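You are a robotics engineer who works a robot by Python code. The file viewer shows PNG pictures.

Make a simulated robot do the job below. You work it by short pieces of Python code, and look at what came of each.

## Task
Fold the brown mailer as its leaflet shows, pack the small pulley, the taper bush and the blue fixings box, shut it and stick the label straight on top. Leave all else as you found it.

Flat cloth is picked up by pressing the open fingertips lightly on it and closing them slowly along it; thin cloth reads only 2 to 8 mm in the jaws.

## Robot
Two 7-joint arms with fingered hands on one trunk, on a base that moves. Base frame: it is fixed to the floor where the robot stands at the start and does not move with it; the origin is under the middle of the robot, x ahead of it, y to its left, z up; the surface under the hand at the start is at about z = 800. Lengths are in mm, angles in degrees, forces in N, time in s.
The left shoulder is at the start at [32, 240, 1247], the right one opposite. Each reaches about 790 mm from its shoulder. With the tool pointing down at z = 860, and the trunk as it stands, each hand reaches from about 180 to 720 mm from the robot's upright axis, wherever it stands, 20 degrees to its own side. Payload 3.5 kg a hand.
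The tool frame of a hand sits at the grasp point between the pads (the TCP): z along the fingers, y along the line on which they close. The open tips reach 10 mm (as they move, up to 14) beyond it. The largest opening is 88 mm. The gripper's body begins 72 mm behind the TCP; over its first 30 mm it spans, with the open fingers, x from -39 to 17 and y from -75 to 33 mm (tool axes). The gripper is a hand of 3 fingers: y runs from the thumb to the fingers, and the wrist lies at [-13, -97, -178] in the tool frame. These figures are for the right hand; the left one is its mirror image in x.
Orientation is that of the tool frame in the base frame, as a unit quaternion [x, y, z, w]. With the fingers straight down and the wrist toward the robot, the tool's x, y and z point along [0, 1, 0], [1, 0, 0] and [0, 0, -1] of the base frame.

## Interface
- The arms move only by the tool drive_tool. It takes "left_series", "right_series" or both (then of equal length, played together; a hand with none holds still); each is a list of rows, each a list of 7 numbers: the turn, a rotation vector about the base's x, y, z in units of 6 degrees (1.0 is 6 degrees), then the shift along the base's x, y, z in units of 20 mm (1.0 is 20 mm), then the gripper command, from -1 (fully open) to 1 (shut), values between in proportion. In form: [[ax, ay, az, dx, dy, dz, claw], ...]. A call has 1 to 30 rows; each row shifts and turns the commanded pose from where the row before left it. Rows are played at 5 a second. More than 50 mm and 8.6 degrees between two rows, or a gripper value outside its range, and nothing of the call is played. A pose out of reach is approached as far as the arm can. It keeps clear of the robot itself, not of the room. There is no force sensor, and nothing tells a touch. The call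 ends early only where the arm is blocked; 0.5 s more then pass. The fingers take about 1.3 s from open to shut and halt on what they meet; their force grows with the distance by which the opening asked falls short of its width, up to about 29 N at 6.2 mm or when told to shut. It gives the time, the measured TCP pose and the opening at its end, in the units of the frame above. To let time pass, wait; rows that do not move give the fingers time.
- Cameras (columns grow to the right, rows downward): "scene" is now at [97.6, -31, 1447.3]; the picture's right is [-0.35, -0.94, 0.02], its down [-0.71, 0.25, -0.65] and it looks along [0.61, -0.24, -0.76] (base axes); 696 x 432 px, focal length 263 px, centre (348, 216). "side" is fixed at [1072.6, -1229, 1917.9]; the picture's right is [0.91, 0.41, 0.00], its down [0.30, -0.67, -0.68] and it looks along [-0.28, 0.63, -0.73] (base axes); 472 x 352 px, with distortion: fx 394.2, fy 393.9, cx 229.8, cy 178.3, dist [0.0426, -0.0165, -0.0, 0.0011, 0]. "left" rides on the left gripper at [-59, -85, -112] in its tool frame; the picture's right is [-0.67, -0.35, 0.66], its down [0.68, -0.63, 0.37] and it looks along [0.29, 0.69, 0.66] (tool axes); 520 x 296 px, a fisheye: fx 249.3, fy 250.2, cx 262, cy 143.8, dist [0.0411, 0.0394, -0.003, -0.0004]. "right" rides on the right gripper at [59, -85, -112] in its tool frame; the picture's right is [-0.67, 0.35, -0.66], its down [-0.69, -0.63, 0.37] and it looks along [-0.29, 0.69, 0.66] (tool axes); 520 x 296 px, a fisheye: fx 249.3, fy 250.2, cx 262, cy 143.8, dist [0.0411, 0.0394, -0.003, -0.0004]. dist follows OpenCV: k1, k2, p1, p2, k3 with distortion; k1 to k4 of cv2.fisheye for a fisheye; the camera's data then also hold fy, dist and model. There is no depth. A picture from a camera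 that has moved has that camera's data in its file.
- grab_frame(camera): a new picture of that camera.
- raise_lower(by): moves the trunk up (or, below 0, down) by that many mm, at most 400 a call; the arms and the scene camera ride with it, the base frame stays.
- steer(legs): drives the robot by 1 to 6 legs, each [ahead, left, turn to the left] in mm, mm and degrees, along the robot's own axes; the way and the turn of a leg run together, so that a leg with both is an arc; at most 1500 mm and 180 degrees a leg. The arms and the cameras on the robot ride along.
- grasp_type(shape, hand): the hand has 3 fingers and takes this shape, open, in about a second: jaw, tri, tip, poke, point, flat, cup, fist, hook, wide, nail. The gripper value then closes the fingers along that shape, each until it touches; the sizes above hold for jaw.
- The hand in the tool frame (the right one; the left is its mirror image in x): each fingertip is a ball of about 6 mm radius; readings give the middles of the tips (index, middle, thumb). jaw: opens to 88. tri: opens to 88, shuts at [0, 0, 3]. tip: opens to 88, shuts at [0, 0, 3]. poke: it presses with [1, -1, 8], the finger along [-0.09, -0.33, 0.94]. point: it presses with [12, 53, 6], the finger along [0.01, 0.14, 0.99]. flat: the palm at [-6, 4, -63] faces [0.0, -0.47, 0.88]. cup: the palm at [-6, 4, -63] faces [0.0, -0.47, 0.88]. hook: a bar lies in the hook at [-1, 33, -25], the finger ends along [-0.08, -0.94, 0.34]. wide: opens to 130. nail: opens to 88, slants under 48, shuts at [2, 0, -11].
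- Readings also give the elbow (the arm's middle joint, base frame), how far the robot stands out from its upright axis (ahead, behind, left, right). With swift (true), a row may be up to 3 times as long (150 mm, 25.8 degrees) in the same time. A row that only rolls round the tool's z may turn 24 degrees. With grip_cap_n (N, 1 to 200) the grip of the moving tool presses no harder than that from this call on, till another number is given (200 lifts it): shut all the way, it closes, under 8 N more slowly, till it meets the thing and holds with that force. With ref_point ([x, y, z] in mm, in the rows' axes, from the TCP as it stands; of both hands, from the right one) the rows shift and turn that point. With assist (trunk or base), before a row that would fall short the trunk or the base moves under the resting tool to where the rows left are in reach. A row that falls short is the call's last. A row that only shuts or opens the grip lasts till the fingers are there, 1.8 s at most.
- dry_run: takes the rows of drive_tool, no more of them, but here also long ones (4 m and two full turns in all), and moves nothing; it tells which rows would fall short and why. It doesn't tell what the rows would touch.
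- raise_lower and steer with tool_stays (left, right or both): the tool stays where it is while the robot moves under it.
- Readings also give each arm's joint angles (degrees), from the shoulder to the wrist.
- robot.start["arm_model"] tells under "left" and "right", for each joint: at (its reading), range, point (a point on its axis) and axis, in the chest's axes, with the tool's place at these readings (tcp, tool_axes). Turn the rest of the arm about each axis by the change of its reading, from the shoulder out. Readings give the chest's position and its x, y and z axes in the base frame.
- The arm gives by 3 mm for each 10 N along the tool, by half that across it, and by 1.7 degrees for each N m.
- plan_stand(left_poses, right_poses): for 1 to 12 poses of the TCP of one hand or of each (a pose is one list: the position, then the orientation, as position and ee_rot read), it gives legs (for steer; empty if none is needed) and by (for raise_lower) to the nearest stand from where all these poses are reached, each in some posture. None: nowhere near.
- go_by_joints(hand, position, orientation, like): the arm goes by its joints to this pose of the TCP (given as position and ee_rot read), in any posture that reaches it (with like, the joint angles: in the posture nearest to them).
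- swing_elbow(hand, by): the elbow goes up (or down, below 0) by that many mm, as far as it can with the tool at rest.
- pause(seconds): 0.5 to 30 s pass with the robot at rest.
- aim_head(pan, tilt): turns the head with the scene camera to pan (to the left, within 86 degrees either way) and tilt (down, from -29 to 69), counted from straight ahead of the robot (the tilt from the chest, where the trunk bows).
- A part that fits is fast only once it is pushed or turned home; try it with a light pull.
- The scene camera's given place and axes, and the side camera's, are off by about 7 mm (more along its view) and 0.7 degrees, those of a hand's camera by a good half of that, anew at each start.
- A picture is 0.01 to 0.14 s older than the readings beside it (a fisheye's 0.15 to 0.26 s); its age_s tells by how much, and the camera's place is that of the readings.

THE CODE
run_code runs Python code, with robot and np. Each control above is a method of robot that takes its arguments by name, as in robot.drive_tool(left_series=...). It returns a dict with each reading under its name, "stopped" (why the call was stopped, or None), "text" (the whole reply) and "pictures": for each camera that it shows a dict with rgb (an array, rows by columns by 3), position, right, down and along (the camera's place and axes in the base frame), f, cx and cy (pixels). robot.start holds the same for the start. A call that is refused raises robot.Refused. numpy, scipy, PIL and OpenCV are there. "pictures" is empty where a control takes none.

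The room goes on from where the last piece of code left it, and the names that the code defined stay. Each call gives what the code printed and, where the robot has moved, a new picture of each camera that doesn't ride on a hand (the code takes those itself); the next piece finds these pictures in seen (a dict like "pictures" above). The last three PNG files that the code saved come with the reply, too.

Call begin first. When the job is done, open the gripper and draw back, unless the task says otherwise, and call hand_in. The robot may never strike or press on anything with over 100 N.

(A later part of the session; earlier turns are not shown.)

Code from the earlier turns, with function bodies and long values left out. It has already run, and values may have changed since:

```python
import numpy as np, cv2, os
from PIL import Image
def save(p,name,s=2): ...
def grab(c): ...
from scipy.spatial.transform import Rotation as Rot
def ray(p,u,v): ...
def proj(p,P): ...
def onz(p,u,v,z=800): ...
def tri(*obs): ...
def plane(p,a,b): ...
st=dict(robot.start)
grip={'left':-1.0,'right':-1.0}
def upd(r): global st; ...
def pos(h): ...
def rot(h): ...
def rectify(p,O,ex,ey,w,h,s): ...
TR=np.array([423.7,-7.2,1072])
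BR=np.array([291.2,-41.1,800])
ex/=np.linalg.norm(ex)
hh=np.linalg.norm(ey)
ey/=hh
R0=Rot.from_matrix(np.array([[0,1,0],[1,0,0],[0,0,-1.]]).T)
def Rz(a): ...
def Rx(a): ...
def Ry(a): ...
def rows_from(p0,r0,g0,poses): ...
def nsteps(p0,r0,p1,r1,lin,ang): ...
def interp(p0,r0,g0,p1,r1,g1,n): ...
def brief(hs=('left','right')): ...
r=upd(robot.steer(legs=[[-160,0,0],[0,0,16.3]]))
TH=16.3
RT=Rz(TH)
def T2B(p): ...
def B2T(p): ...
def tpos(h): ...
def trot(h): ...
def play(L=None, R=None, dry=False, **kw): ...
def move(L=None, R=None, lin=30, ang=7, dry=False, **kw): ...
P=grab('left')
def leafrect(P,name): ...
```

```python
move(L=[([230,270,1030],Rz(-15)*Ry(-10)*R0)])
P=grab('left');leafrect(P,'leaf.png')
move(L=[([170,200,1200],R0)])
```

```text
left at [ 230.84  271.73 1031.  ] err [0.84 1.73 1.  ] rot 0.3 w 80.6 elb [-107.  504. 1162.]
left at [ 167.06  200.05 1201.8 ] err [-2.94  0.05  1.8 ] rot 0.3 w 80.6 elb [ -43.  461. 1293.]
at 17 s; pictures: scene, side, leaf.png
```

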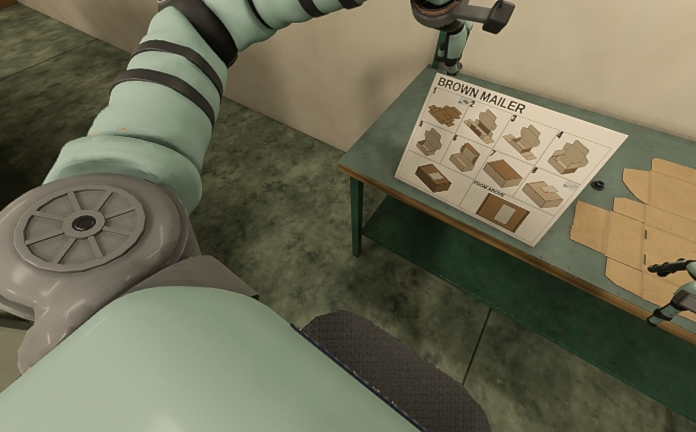

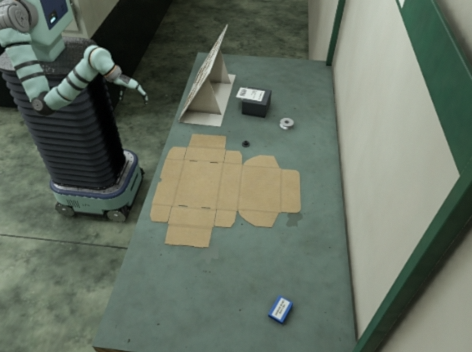

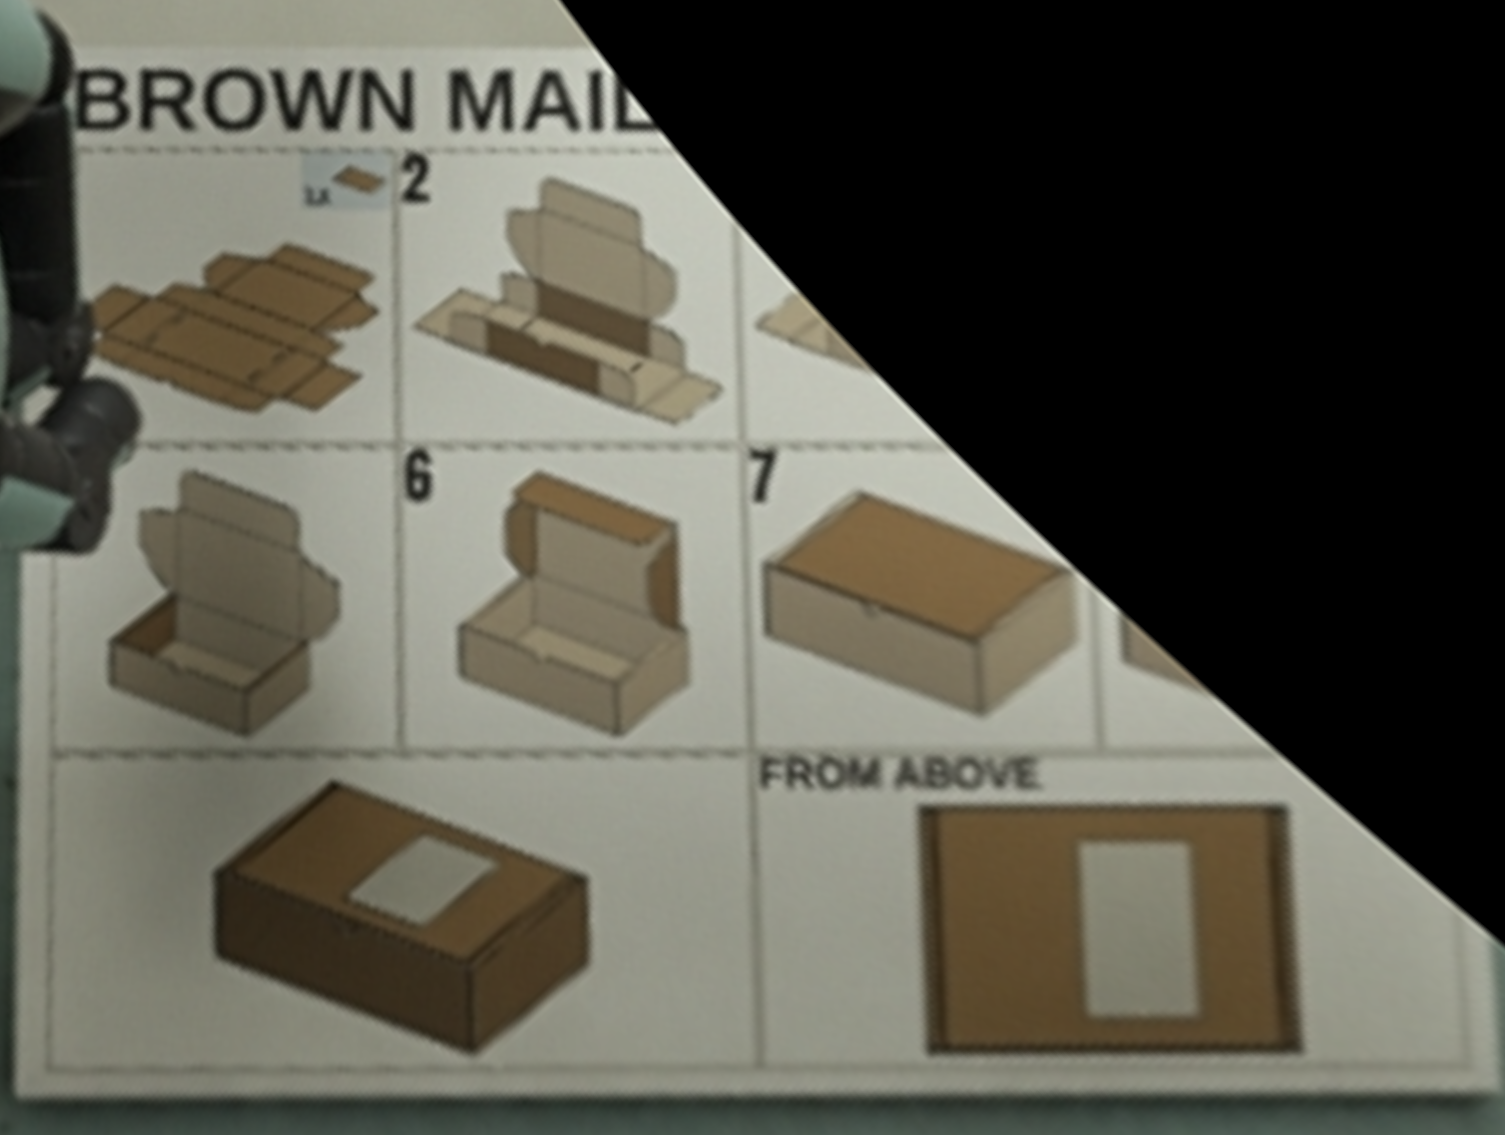

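```python
upd(robot.aim_head(pan=-70,tilt=45))
save(grab('scene'),'sc.png',1.5)
upd(robot.grasp_type(shape='jaw',hand='left'))
move(L=[([100,330,1130],R0)],R=[([100,-260,1100],R0)])
```

```text
left at [  98.77  334.21 1127.5 ] err [-1.23  4.21 -2.5 ] rot 0.2 w 80.3 elb [-184.  565. 1268.]
right at [ 100.53 -257.99 1100.8 ] err [0.53 2.01 0.8 ] rot 0.3 w 87.5 elb [-154. -395. 1074.]
at 23 s; pictures: scene, side, sc.png
```

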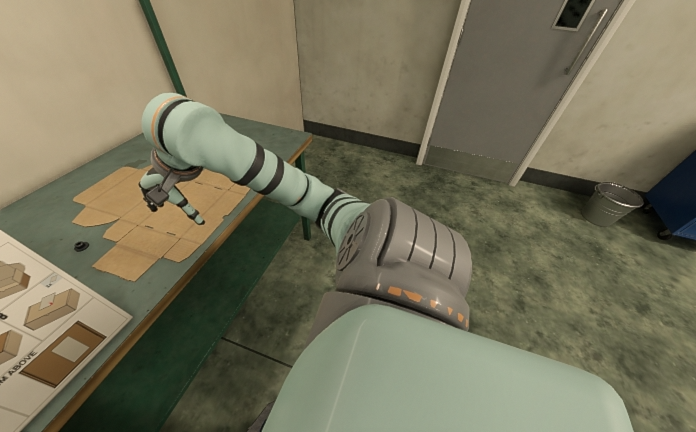

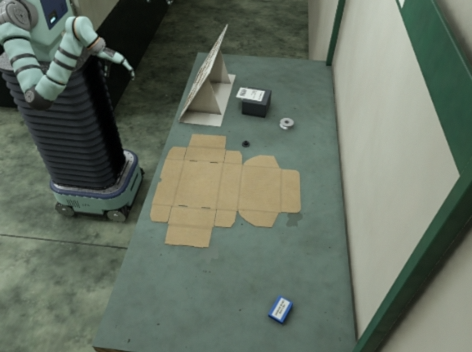

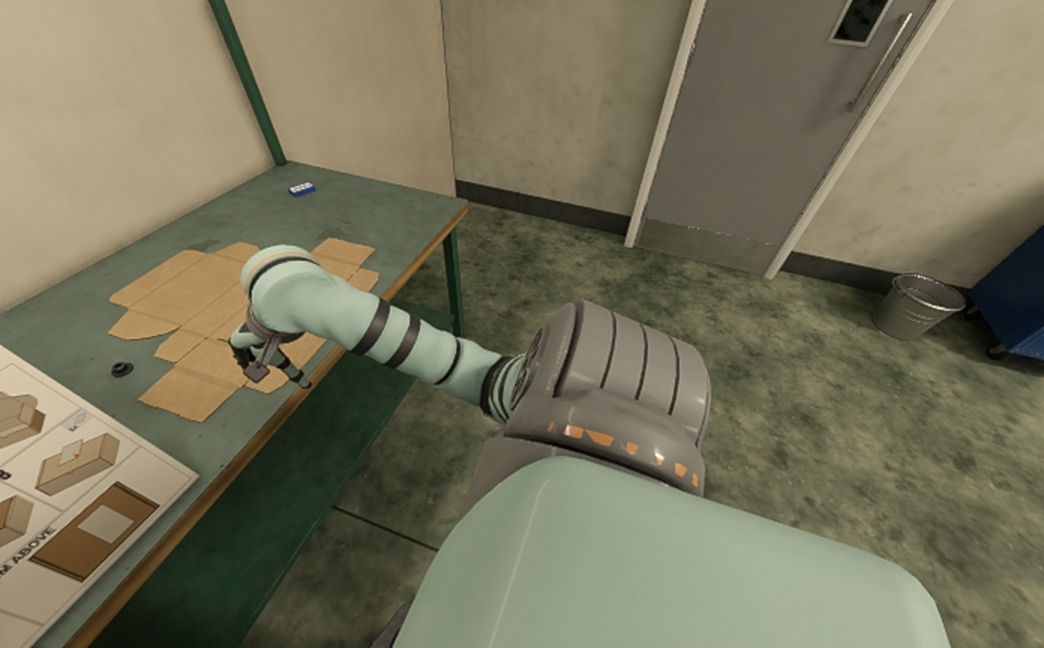

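```python
def rpos():
    x,y,h=st['robot x, y, heading'];p=B2T([x,y,0]);return np.array([p[0],p[1],h-TH])
def goto(n,t,hd=0,**kw):
    c=rpos();d=Rz(-c[2]).apply([n-c[0],t-c[1],0])
    legs=[[float(d[0]),float(d[1]),0]]
    if abs(hd-c[2])>0.7: legs.append([0,0,float(hd-c[2])])
    r=upd(robot.steer(legs=legs,**kw));print('robot',rpos());return r
print(rpos())
goto(-330,-520);goto(-40,-520)
r=upd(robot.aim_head(pan=0,tilt=55))
print(r['text'])
def top(P,name,n0=240,n1=950,t0=-150,t1=-850,z=802,s=2,grid=50,ret=False):
    im=rectify(P,T2B([n1,t0,z]),T2B([0,-1,0]),T2B([-1,0,0]),t0-t1,n1-n0,s).copy()
    if grid:
        for n in np.arange(np.ceil(n0/grid)*grid,n1,grid):
            y=int(round((n1-n)*s));cv2.line(im,(0,y),(12,y),(255,255,0),1);cv2.putText(im,str(int(n)),(14,y+4),0,0.45,(255,255,0),1)
            for t in np.arange(np.ceil(t1/grid)*grid,t0,grid):
                x=int(round((t0-t)*s));cv2.circle(im,(x,y),1,(0,255,255),-1)
        for t in np.arange(np.ceil(t1/grid)*grid,t0,grid):
            x=int(round((t0-t)*s));cv2.line(im,(x,0),(x,12),(255,255,0),1);cv2.putText(im,str(int(t)),(x-20,26),0,0.45,(255,255,0),1)
    if ret: return im
    Image.fromarray(im).save(name)
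P=grab('scene');top(P,'top.png')
```

```text
[-331.84   44.53    0.1 ]
robot [-326.29 -509.4     0.5 ]
robot [ -31.86 -520.48    0.3 ]
time_s: 34.3
left_position: [443.5, -107.7, 1127.0]
left_ee_rot: [0.595, 0.804, -0.001, 0.001]
left_width: 80.3
left_shape: jaw
left_fingertips: [[-5.1, 47.6, 2.9], [9.3, 49.7, 2.8], [-0.2, -50.1, 0.8]]
left_joint angles: [48.6, 86.7, -32.9, 129.4, 94.1, -89.9, 84.5]
left_elbow: [105.0, 31.5, 1270.4]
right_position: [615.5, -673.6, 1101.2]
right_ee_rot: [0.597, 0.803, -0.002, -0.001]
right_width: 87.5
right_shape: jaw
right_fingertips: [[5.7, 48.8, 1.7], [-9.2, 49.7, 2.7], [0.4, -49.8, 1.3]]
right_joint angles: [28.9, 45.3, 3.7, 127.6, 97.7, -139.3, 84.6]
right_elbow: [412.5, -881.0, 1074.1]
trunk travel left (down, up): [-322.0, 132.0]
robot x, y, heading: [115.3, -508.5, 16.6]
stands out: [497.0, 255.0, 586.0, 517.0]
chest position: [102.0, -512.9, 1245.4]
chest axes: [[0.9564, 0.2877, -0.05], [-0.2881, 0.9576, -0.0002], [0.0478, 0.0146, 0.9988]]
head pan, tilt: [0.0, 55.0]
at 35 s; pictures: scene, side, top.png
```

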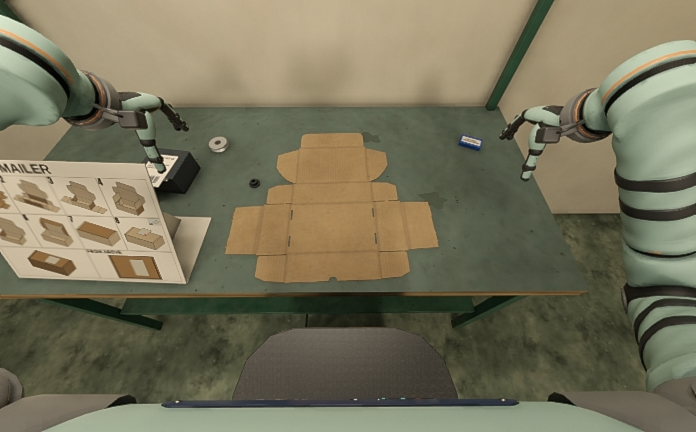

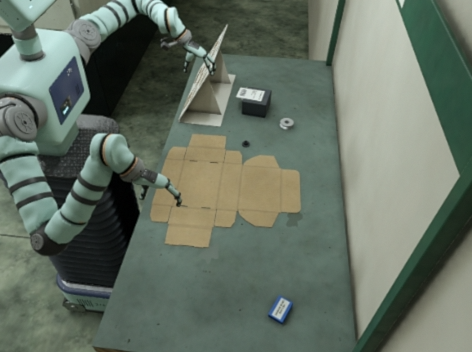

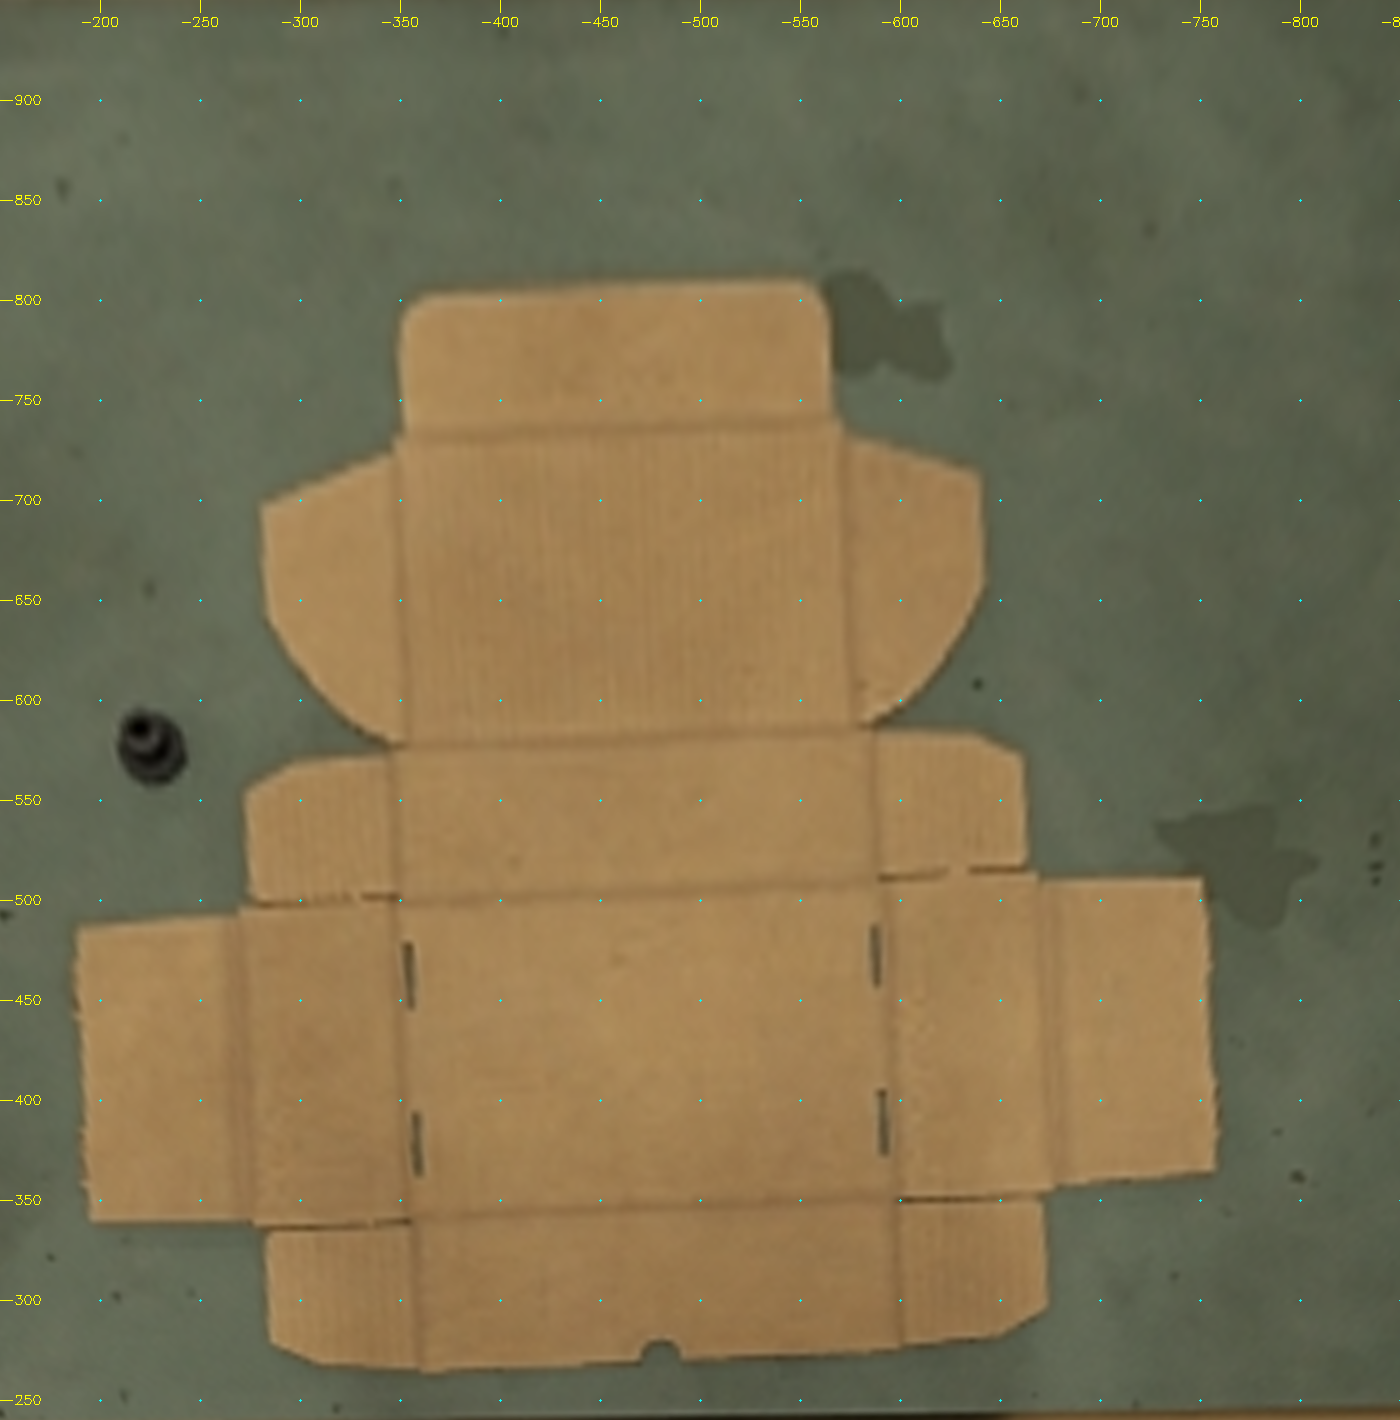

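```python
caps=[]
def cap(c):
    P=dict(grab(c));P['cam']=c
    if c in('left','right'): P['tp']=pos(c);P['tr']=rot(c)
    P['st']=dict(st);caps.append(P);return P
cap('scene');cap('side')
move(R=[([450,-600,1000],R0)],dry=True)
for p,rr in [([470,-600,1000],R0),([430,-560,930],Rz(40)*Ry(15)*R0),([560,-560,960],Rz(80)*R0),([430,-520,960],Rz(-35)*Ry(20)*R0),([640,-560,960],Ry(10)*R0)]:
    move(R=[(p,rr)]);upd(robot.pause(seconds=0.5));cap('right')
ims=[top(P,None,s=1,ret=True) for P in caps[2:]]
Image.fromarray(np.vstack([np.hstack(ims[:3]),np.hstack(ims[3:]+[top(caps[1],None,s=1,ret=True)])])).save('top.png')
```

```text
every row is in reach
right fingertips at the last pose, as now bent (base frame): [[648.0, -432.0, 999.0], [652.0, -445.0, 998.0], [554.0, -464.0, 1000.0]]
right at [ 471.91 -602.36  998.8 ] err [ 1.91 -2.36 -1.2 ] rot 0.2 w 87.7 elb [ 215. -812. 1036.]
right at [ 428.67 -557.11  932.  ] err [-1.33  2.89  2.  ] rot 0.4 w 87.7 elb [ 224. -811. 1045.]
right at [ 561.59 -560.76  960.5 ] err [ 1.59 -0.76  0.5 ] rot 0.8 w 87.7 elb [ 284. -758. 1126.]
right at [ 429.84 -519.63  959.5 ] err [-0.16  0.37 -0.5 ] rot 0.2 w 87.7 elb [ 266. -758. 1092.]
right at [ 629.22 -556.78  958.2 ] err [-10.78   3.22  -1.8 ] rot 1.2 w 87.7 elb [ 298. -662. 1203.]
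at 61 s; pictures: scene, side
```

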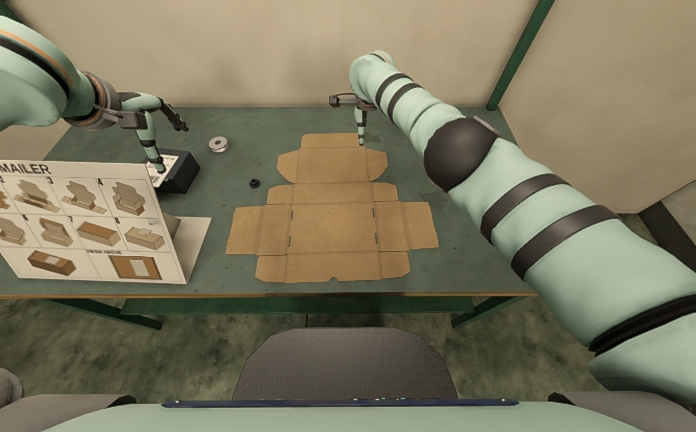

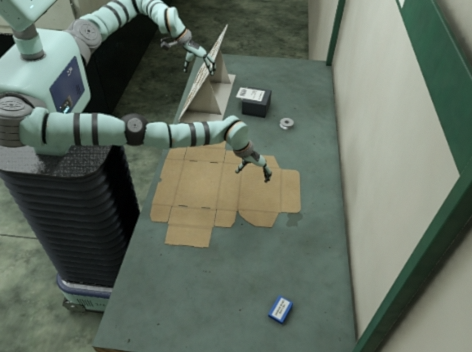

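View /workdir/runs/start0/top.png

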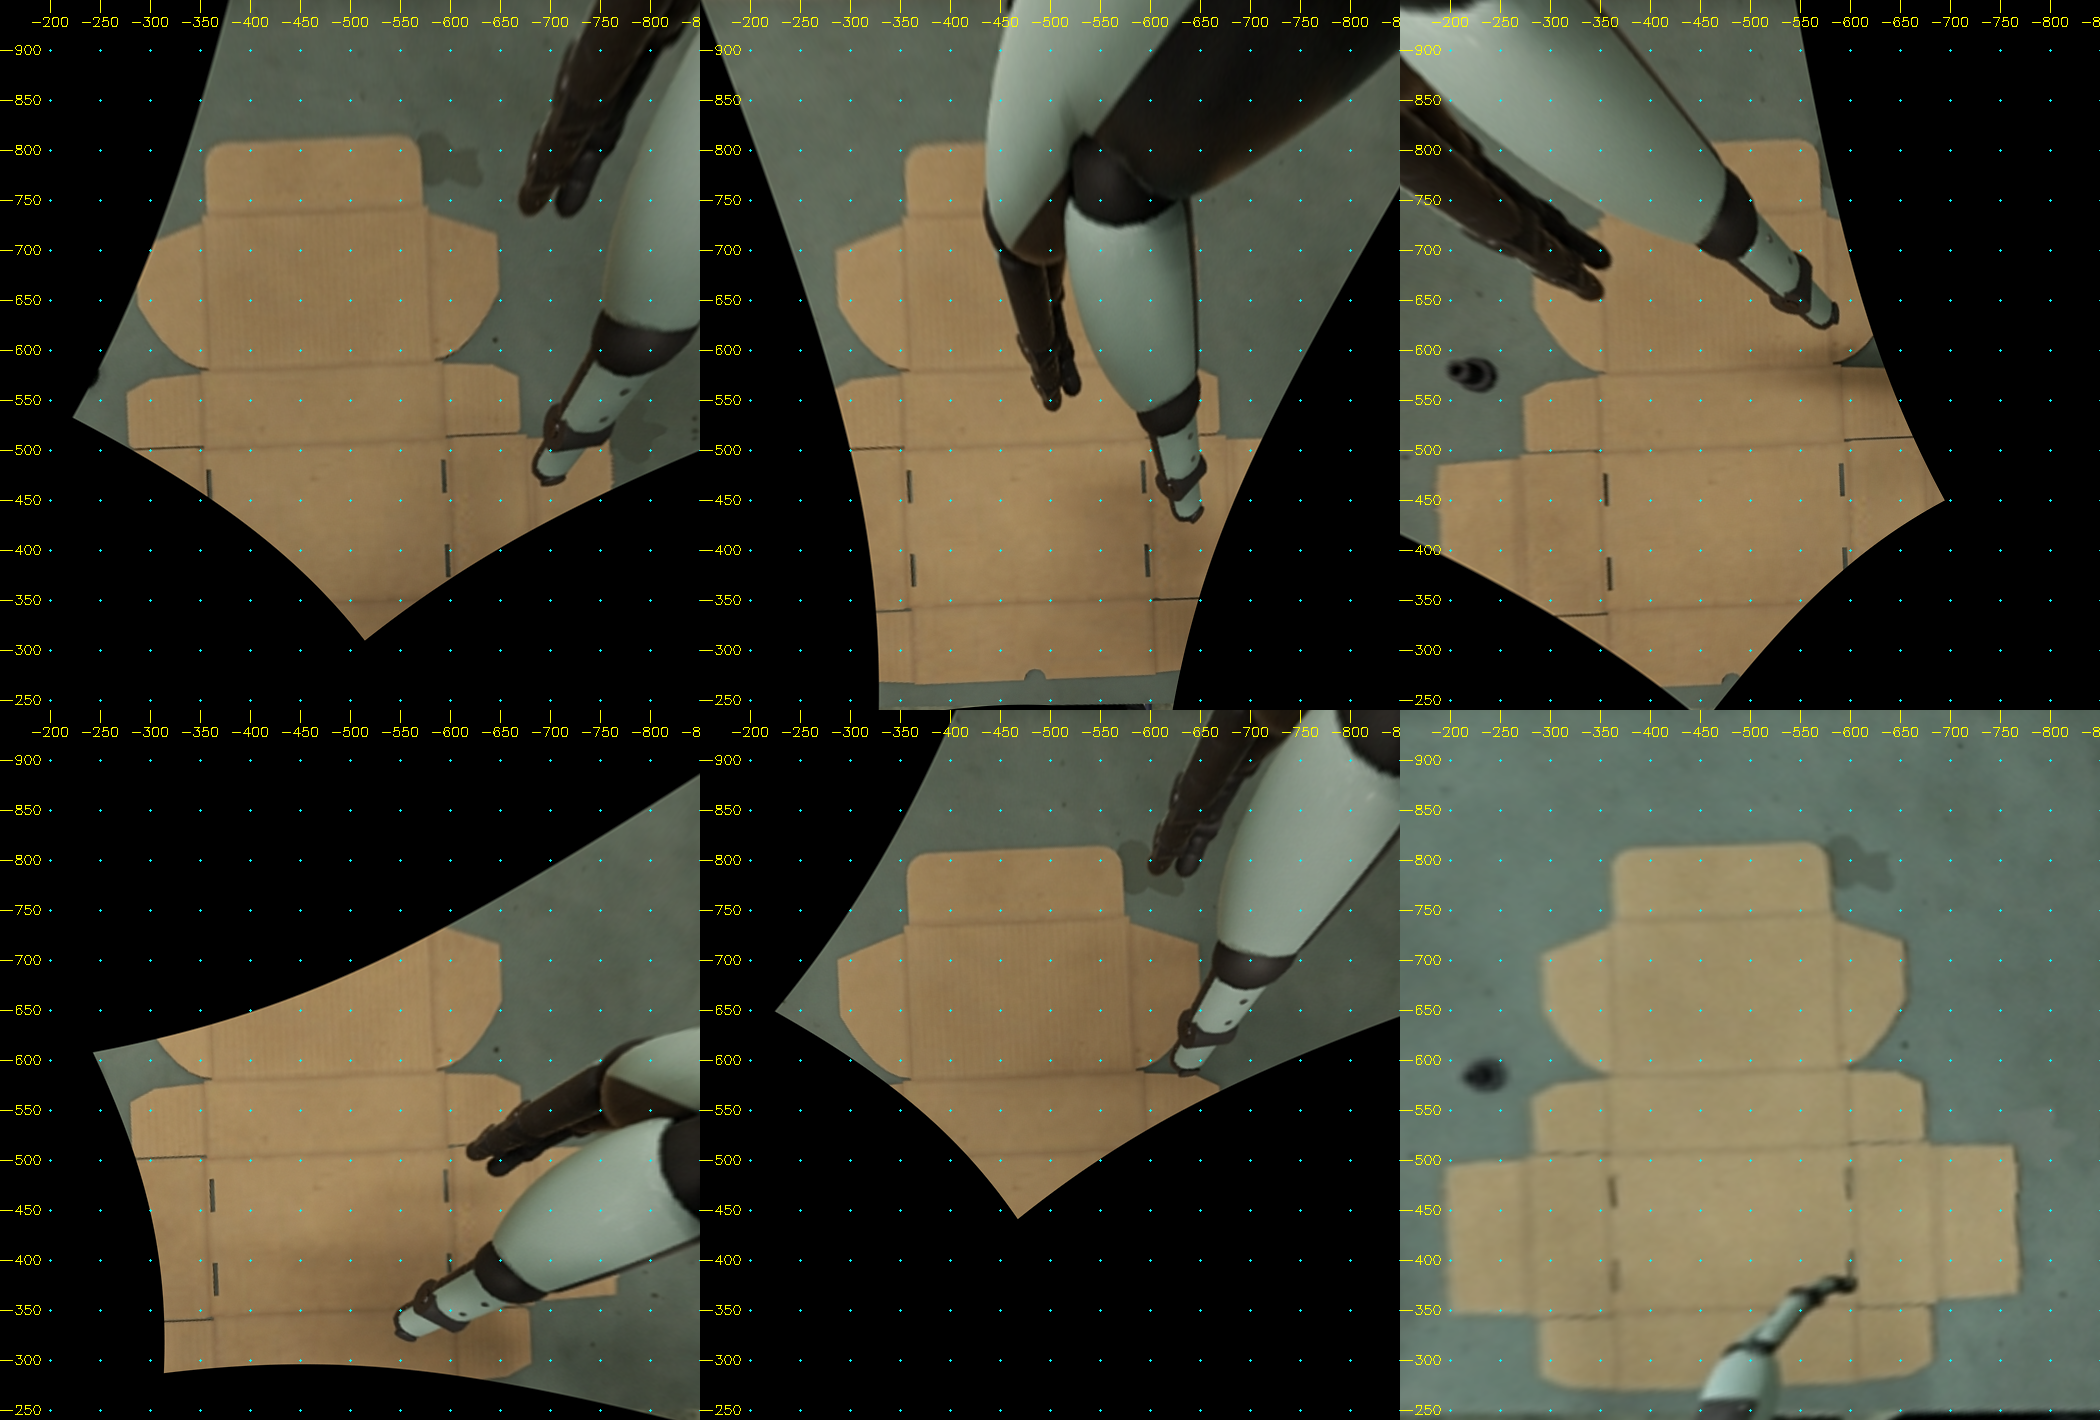

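```python
move(R=[([420,-800,1050],R0)])
for i in range(3):
    r=upd(robot.drive_tool(right_series=[[0,0,0,0,0,0,-1]]));print(tpos('right'))
for i in range(3):
    r=upd(robot.drive_tool(right_series=[[0,0,0,0,0,1,-1]]*2));print(tpos('right'))
    r=upd(robot.drive_tool(right_series=[[0,0,0,0,0,-1,-1]]*2));print(tpos('right'))
move(L=[([400,-380,1100],R0)])
for p,rr in [([470,-380,1000],R0),([430,-400,930],Rz(-40)*Ry(15)*R0),([540,-400,960],Rz(-70)*R0),([430,-440,960],Rz(20)*Ry(20)*R0),([600,-400,940],Rz(-20)*R0)]:
    move(L=[(p,rr)]);upd(robot.pause(seconds=0.5));cap('left')
move(L=[([400,-300,1130],R0)])
for pn,tl in [(-25,60),(25,45),(0,45),(0,55)]:
    upd(robot.aim_head(pan=pn,tilt=tl));upd(robot.pause(seconds=0.5));cap('scene')
```

```text
right at [ 421.22 -803.83 1051.5 ] err [ 1.22 -3.83  1.5 ] rot 0.3 w 87.7 elb [  132. -1024.  1170.]
[ 421.28 -803.64 1051.4 ]
[ 421.4  -803.57 1051.4 ]
[ 421.4  -803.57 1051.4 ]
[ 422.32 -803.63 1091.5 ]
[ 420.76 -802.55 1051.1 ]
[ 421.13 -802.35 1091.9 ]
[ 420.05 -802.14 1054.  ]
[ 422.82 -805.13 1094.2 ]
[ 420.11 -804.44 1051.5 ]
left at [ 400.55 -379.27 1099.9 ] err [ 0.55  0.73 -0.1 ] rot 0.4 w 80.3 elb [ 239.  -89. 1234.]
left at [ 472.18 -383.02 1000.8 ] err [ 2.18 -3.02  0.8 ] rot 0.1 w 80.3 elb [ 237. -115. 1159.]
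left at [ 429.72 -398.53  931.2 ] err [-0.28  1.47  1.2 ] rot 0.5 w 80.3 elb [ 234. -123. 1143.]
left at [ 538.79 -399.27  958.1 ] err [-1.21  0.73 -1.9 ] rot 0.2 w 80.3 elb [ 263. -167. 1141.]
left at [ 432.49 -439.66  961.7 ] err [2.49 0.34 1.7 ] rot 0.6 w 80.3 elb [ 279. -174. 1188.]
left at [ 600.03 -403.63  942.9 ] err [ 0.03 -3.63  2.9 ] rot 0.4 w 80.3 elb [ 276. -195. 1158.]
left at [ 399.96 -294.7  1131.7 ] err [-0.04  5.3   1.7 ] rot 0.2 w 80.3 elb [ 167.  -32. 1286.]
at 115 s; pictures: scene, side
```

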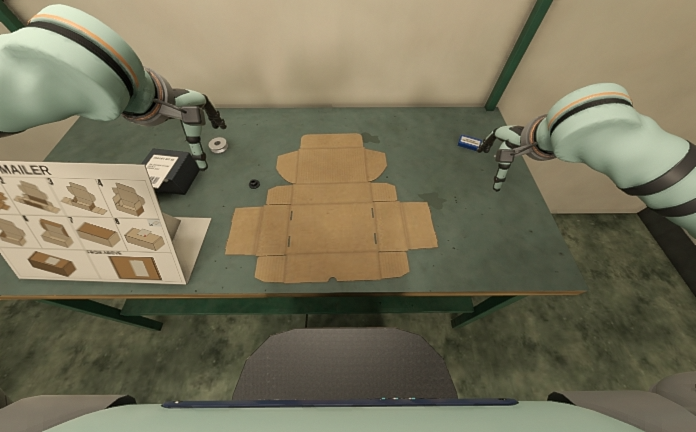

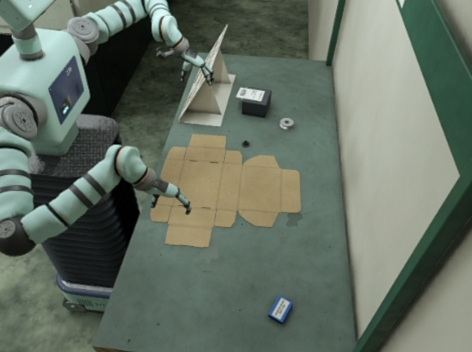

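```python
from scipy.optimize import least_squares
F=[(462,-354),(378,-358),(472,-588),(389,-591),(502,-348),(339,-355),(511,-589),(350,-600),(275,-480),(578,-345),(587,-585),(730,-350),(738,-568),(698,-281),(713,-640),(797,-356),(805,-558),(556,-277),(577,-655),(275,-290),(292,-668),(486,-189),(339,-195),(511,-751),(365,-758),(498,-275),(514,-665),(337,-280),(353,-673),(608,-639)]
def patch(P,n,t,h,s=3,z=802):
    im=rectify(P,T2B([n+h,t+h,z]),T2B([0,-1,0]),T2B([-1,0,0]),2*h,2*h,s).astype(np.float32)
    return cv2.GaussianBlur(im[...,0],(0,0),2.5)
obs=[]
ref=caps[0]
for i,P in enumerate(caps):
    for j,(n,t) in enumerate(F):
        if i==0:
            uv=proj(P,T2B([n,t,802]))[0];obs.append((i,j,uv));continue
        hh_=20 if j<4 else 14
        a=patch(ref,n,t,hh_);b=patch(P,n,t,hh_+13)
        m=cv2.matchTemplate(b,a,cv2.TM_CCOEFF_NORMED);_,mx,_,lc=cv2.minMaxLoc(m)
        if mx<0.85 or min(lc)==0 or max(lc)>=m.shape[0]-1: continue
        n2=n+13-lc[1]/3;t2=t+13-lc[0]/3
        uv=proj(P,T2B([n2,t2,802]))[0];H,W=P['rgb'].shape[:2]
        cs=proj(P,T2B([[n2+a_,t2+b_,802] for a_ in(-hh_,hh_) for b_ in (-hh_,hh_)]))
        if cs.min()<0 or cs[:,0].max()>W-1 or cs[:,1].max()>H-1: continue
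        obs.append((i,j,uv))
print(len(obs),[sum(o[0]==i for o in obs) for i in range(len(caps))])
def corr(P,x):
    M=np.stack([P['right'],P['down'],P['along']],1)
    U,_,Vt=np.linalg.svd(M);M=U@Vt
    M2=M@Rot.from_rotvec(np.radians(x[3:6])).as_matrix()
    Q=dict(P);Q['position']=np.array(P['position'])+M@x[:3];Q['right'],Q['down'],Q['along']=M2.T
    return Q
cams=['scene','side','left','right']
def unpack(x):
    return {c:x[6*k:6*k+6] for k,c in enumerate(cams)},x[24:24+3*len(F)].reshape(-1,3),x[24+3*len(F):].reshape(-1,6)
def res(x,full=False):
    C,X,E=unpack(x);out=[]
    for i,P in enumerate(caps):
        oo=[o for o in obs if o[0]==i]
        if not oo: continue
        Q=corr(P,C[P['cam']]+E[i]);uv=proj(Q,T2B(X[[o[1] for o in oo]]))
        out.append(((uv-np.array([o[2] for o in oo]))/0.5).ravel())
    if full: return out
    for c in cams: out.append(C[c]/(np.array([5,5,7,.5,.5,.5]) if c in('scene','side') else np.array([3,3,4,.3,.3,.3])))
    for i,P in enumerate(caps): out.append(E[i]/(np.array([1,1,1,.15,.15,.15]) if P['cam'] in('left','right') else np.array([.5,.5,.5,.05,.05,.05])))
    out.append((X[:,2]-802)/10);out.append((X[:8,2]-X[:8,2].mean())/0.3)
    return np.concatenate(out)
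x0=np.concatenate([np.zeros(24),np.array([[n,t,802] for n,t in F]).ravel(),np.zeros(6*len(caps))])
sol=least_squares(res,x0,loss='soft_l1',max_nfev=30)
CAL,X,E=unpack(sol.x)
for c in cams: print(c,CAL[c])
print([round(float(np.sqrt(np.mean(o**2))*.5),2) for o in res(sol.x,True)])
print(np.c_[np.array(F),X]);print(E.std(0))
```

```text
297 [30, 23, 15, 13, 12, 14, 6, 16, 16, 10, 14, 9, 30, 30, 29, 30]
scene [ 4.37 -1.47  0.27 -0.02  0.22  0.25]
side [-1.18 -0.8  10.11  0.06 -0.14 -0.17]
left [ 2.91  1.33 -3.99  0.07  0.13 -0.13]
right [-0.14  1.45 -0.16 -0.18  0.03  0.03]
[0.1, 0.11, 0.93, 0.38, 0.24, 0.21, 0.17, 0.09, 0.51, 0.12, 0.13, 0.09, 0.1, 0.1, 0.11, 0.09]
[[ 462.   -354.    463.1  -361.69  803.11]
 [ 378.   -358.    380.54 -365.07  803.1 ]
 [ 472.   -588.    472.3  -595.18  803.12]
 [ 389.   -591.    389.63 -597.87  803.09]
 [ 502.   -348.    502.83 -355.62  803.1 ]
 [ 339.   -355.    340.54 -361.83  803.11]
 [ 511.   -589.    512.29 -596.84  803.02]
 [ 350.   -600.    350.43 -606.31  803.05]
 [ 275.   -480.    276.2  -486.31  803.35]
 [ 578.   -345.    579.62 -352.8   803.25]
 [ 587.   -585.    587.84 -593.54  802.54]
 [ 730.   -350.    729.87 -359.43  803.73]
 [ 738.   -568.    739.35 -576.72  802.46]
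 [ 698.   -281.    699.52 -290.14  802.99]
 [ 713.   -640.    713.37 -648.65  802.81]
 [ 797.   -356.    797.26 -365.64  803.19]
 [ 805.   -558.    805.85 -566.77  802.37]
 [ 556.   -277.    557.81 -285.15  802.77]
 [ 577.   -655.    576.99 -663.15  802.8 ]
 [ 275.   -290.    276.46 -296.99  804.09]
 [ 292.   -668.    291.83 -673.93  803.45]
 [ 486.   -189.    488.16 -196.87  803.2 ]
 [ 339.   -195.    341.85 -202.2   803.59]
 [ 511.   -751.    510.01 -758.48  802.93]
 [ 365.   -758.    364.68 -764.74  802.9 ]
 [ 498.   -275.    500.49 -282.22  803.02]
 [ 514.   -665.    513.86 -672.7   803.08]
 [ 337.   -280.    338.6  -287.09  803.35]
 [ 353.   -673.    352.87 -679.55  803.59]
 [ 608.   -639.    609.96 -647.64  800.32]]
[0.2  0.31 0.41 0.05 0.02 0.03]
at 115 s; pictures: none, as the robot has not moved
```

```python
_grab=grab
def grab(c):
    P=corr(robot.grab_frame(camera=c)['pictures'][c],CAL[c]);P['cam']=c;return P
CC=[corr(P,CAL[P['cam']]+E[i]) for i,P in enumerate(caps)]
BF=np.array([426.3,-480,2.25])
def K2T(p,bf=None):
    bf=BF if bf is None else bf
    return Rz(bf[2]).apply(np.array(p,float))+np.array([bf[0],bf[1],800])
def T2K(p,bf=None):
    bf=BF if bf is None else bf
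    return Rz(-bf[2]).apply(np.array(p,float)-np.array([bf[0],bf[1],800]))
def ktop(P,u0=-170,u1=400,v0=300,v1=-300,z=3,s=2,grid=20):
    Rk=RT*Rz(BF[2])
    im=rectify(P,T2B(K2T([u1,v0,z])),Rk.apply([0,-1,0]),Rk.apply([-1,0,0]),v0-v1,u1-u0,s).copy()
    if grid:
        for n in np.arange(np.ceil(u0/grid)*grid,u1,grid):
            y=int(round((u1-n)*s));cv2.line(im,(0,y),(8,y),(255,255,0),1);cv2.putText(im,str(int(n)),(10,y+4),0,0.4,(255,255,0),1)
            for t in np.arange(np.ceil(v1/grid)*grid,v0,grid):
                x=int(round((v0-t)*s));cv2.circle(im,(x,y),1,(0,255,255),-1)
        for t in np.arange(np.ceil(v1/grid)*grid,v0,grid):
            x=int(round((v0-t)*s));cv2.line(im,(x,0),(x,8),(255,255,0),1);cv2.putText(im,str(int(t)),(x-14,20),0,0.4,(255,255,0),1)
    return im
ims=np.stack([ktop(P,grid=0,s=2.5) for P in CC if P['cam']!='side']).astype(np.float32)
refm=ims[[i for i,P in enumerate([P for P in CC if P['cam']!='side']) if P['cam']=='scene']].mean(0)
acc=refm*0.1;ws=np.full(refm.shape[:2],0.1)
for im,P in zip(ims,[P for P in CC if P['cam']!='side']):
    if P['cam']=='scene': continue
    ok=(im.sum(2)>0)
    br=(refm[...,0]>140)&ok&(im[...,0]>im[...,1]*1.15)&(im[...,0]>110)
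    im=im*np.median(refm[br]/np.maximum(im[br],1),0)
    d=np.abs(cv2.GaussianBlur(im-refm,(0,0),8)).sum(2)
    w=cv2.GaussianBlur(cv2.erode(((d<35)&ok).astype(np.float32),np.ones((31,31))),(0,0),6)
    acc+=im*w[...,None];ws+=w
mos=np.clip(acc/ws[...,None],0,255).astype(np.uint8)
m2=mos.copy()
for n in range(-160,400,20):
    y=int((400-n)*2.5);cv2.putText(m2,str(n),(2,y+4),0,0.4,(255,255,0),1)
    for t in range(-280,300,20): cv2.circle(m2,(int((300-t)*2.5),y),1,(0,255,255),-1)
for t in range(-280,300,20): cv2.putText(m2,str(t),(int((300-t)*2.5)-14,12),0,0.4,(255,255,0),1)
Image.fromarray(m2).save('mos.png')
```

```text
at 115 s; pictures: mos.png
```

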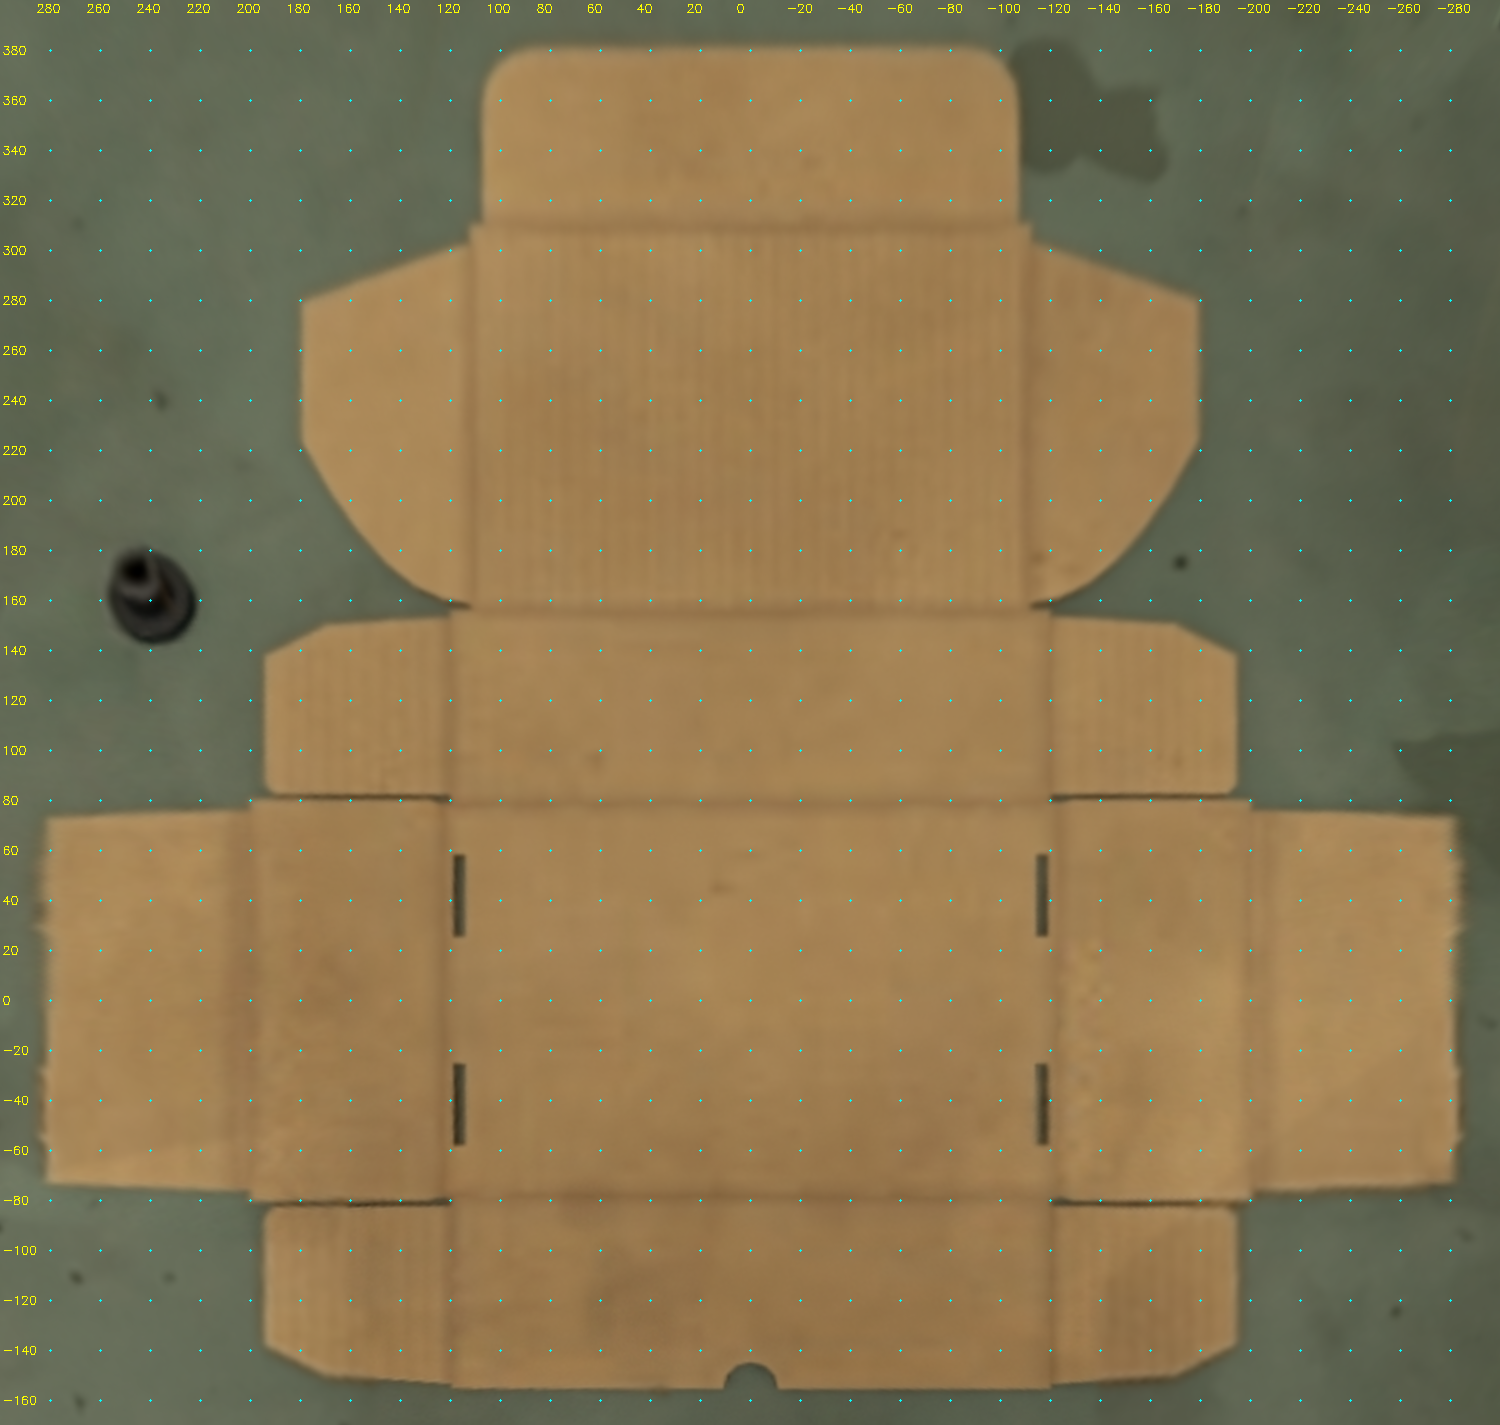

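```python
cmd={h:[pos(h),rot(h)] for h in('left','right')}
def sync(h=None):
    for k in([h] if h else ['left','right']): cmd[k]=[pos(k),rot(k)]
def cpos(h): return B2T(cmd[h][0])
def crot(h): return RT.inv()*cmd[h][1]
def move(L=None,R=None,lin=30,ang=7,dry=False,free=False,quiet=False,**kw):
    W={'left':L,'right':R};hs=[h for h in W if W[h]]
    cur={h:(cmd[h][0],cmd[h][1],grip[h]) for h in hs};start=dict(cur);out={h:[] for h in hs}
    for k in range(max(len(W[h]) for h in hs)):
        nx={}
        for h in hs:
            if k<len(W[h]) and W[h][k] is not None:
                w=list(W[h][k])+[None,None]
                nx[h]=(cur[h][0] if w[0] is None else T2B(w[0]),cur[h][1] if w[1] is None else RT*w[1],cur[h][2] if w[2] is None else w[2])
            else: nx[h]=cur[h]
        n=max(nsteps(cur[h][0],cur[h][1],nx[h][0],nx[h][1],lin,ang) for h in hs)
        for h in hs: out[h]+=interp(*cur[h],*nx[h],n);cur[h]=nx[h]
    rows={h:rows_from(*start[h],out[h]) for h in hs}
    r=play(rows.get('left'),rows.get('right'),dry=dry,**kw)
    if dry: return r
    extra=[l for l in r['text'].split('\n') if not l.startswith(('time_s','left_','right_','trunk travel','robot x','stands out','chest ','head pan','left joints allow','right joints allow'))]
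    if extra: print('>>',' | '.join(extra))
    for h in hs:
        e=pos(h)-cur[h][0];er=(rot(h)*cur[h][1].inv()).as_rotvec()
        if not quiet or np.linalg.norm(e)>6: print(h,'at',tpos(h).round(1),'err',B2T(e).round(1),'rot',round(np.degrees(np.linalg.norm(er)),1),'w',st[h+'_width'],'elb',B2T(st[h+'_elbow']).round(0))
        if r.get('stopped') or 'short' in ' '.join(extra): sync(h)
        else:
            g=0.35 if free else 0
            cmd[h]=[cur[h][0]+g*e,Rot.from_rotvec(g*er)*cur[h][1]]
    return r
def shape(h,s):
    upd(robot.grasp_type(shape=s,hand=h));grip[h]=-1.0
def setg(h,g,**kw):
    r=play(**{('L' if h=='left' else 'R'):[[0,0,0,0,0,0,float(g)]]},**kw);return r
def crop(P,c,hw,hh,s):
    uv=proj(P,T2B(c))[0];x,y=int(uv[0]),int(uv[1])
    return np.array(Image.fromarray(P['rgb']).crop((x-hw,y-hh,x+hw,y+hh)).resize((int(2*hw*s),int(2*hh*s)),Image.LANCZOS))
def vcam(P,cT,size,px=400,up=(0,0,1)):
    # undistorted upright view aimed at point cT, spanning size mm
    o=np.array(P['position']);c=T2B(cT);a=c-o;a/=np.linalg.norm(a);r_=np.cross(a,T2B(up));r_/=np.linalg.norm(r_);d=np.cross(a,r_)
    return rectify(P,c-r_*size/2-d*size/2,r_,d,size+1e-6,size+1e-6,px/size)
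move(R=[([380,-580,1080],Rz(80)*R0)],free=True)
move(L=[([400,-330,1130],R0)],free=True)
upd(robot.aim_head(pan=-10,tilt=45))
ims=[]
for s,g in [('nail',0),('nail',0.7),('poke',-1),('point',-1),('flat',-1),('hook',-1),('jaw',1),('tip',1)]:
    if st['right_shape']!=s: shape('right',s)
    setg('right',g);upd(robot.pause(seconds=0.6))
    print(s,g,st['right_width'],st['right_fingertips'])
    im=vcam(grab('scene'),tpos('right')+[0,-10,50],220,380).copy();cv2.putText(im,f'{s} {g}',(5,20),0,0.7,(255,255,0),2);ims.append(im)
Image.fromarray(np.vstack([np.hstack(ims[:4]),np.hstack(ims[4:])])).save('a.png')
```

```text
right at [ 378.4 -578.4 1080.1] err [-1.6  1.6  0.1] rot 0.3 w 87.7 elb [ 250. -906. 1145.]
left at [ 398.9 -330.1 1129.8] err [-1.1 -0.1 -0.2] rot 0.5 w 80.3 elb [ 202.  -49. 1283.]
nail 0 43.7 [[0.6, 28.2, -9.9], [-6.9, -3.0, -40.3], [1.5, -28.9, -10.9]]
nail 0.7 12.8 [[1.8, 11.5, -11.7], [-6.9, -3.0, -40.3], [2.6, -12.8, -11.8]]
poke -1 0.1 [[2.2, -0.1, 3.6], [-6.7, -3.1, -38.6], [4.7, -2.4, -33.7]]
point -1 80.6 [[11.4, 51.6, 0.2], [-7.8, -6.4, -48.3], [15.2, 25.9, -23.0]]
flat -1 0.1 [[10.3, 79.3, -17.6], [-8.5, 89.3, -15.7], [35.1, 48.5, -38.8]]
hook -1 40.0 [[6.4, 28.1, -13.5], [-9.2, 30.6, -9.1], [41.2, 40.5, -34.5]]
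jaw 1 0.1 [[5.3, 12.7, 4.2], [-9.3, 2.5, 3.5], [1.0, -2.9, 2.8]]
tip 1 0.3 [[5.0, -14.6, -5.4], [-7.4, -0.1, -44.5], [-4.0, 9.4, -3.4]]
at 163 s; pictures: scene, side, a.png
```

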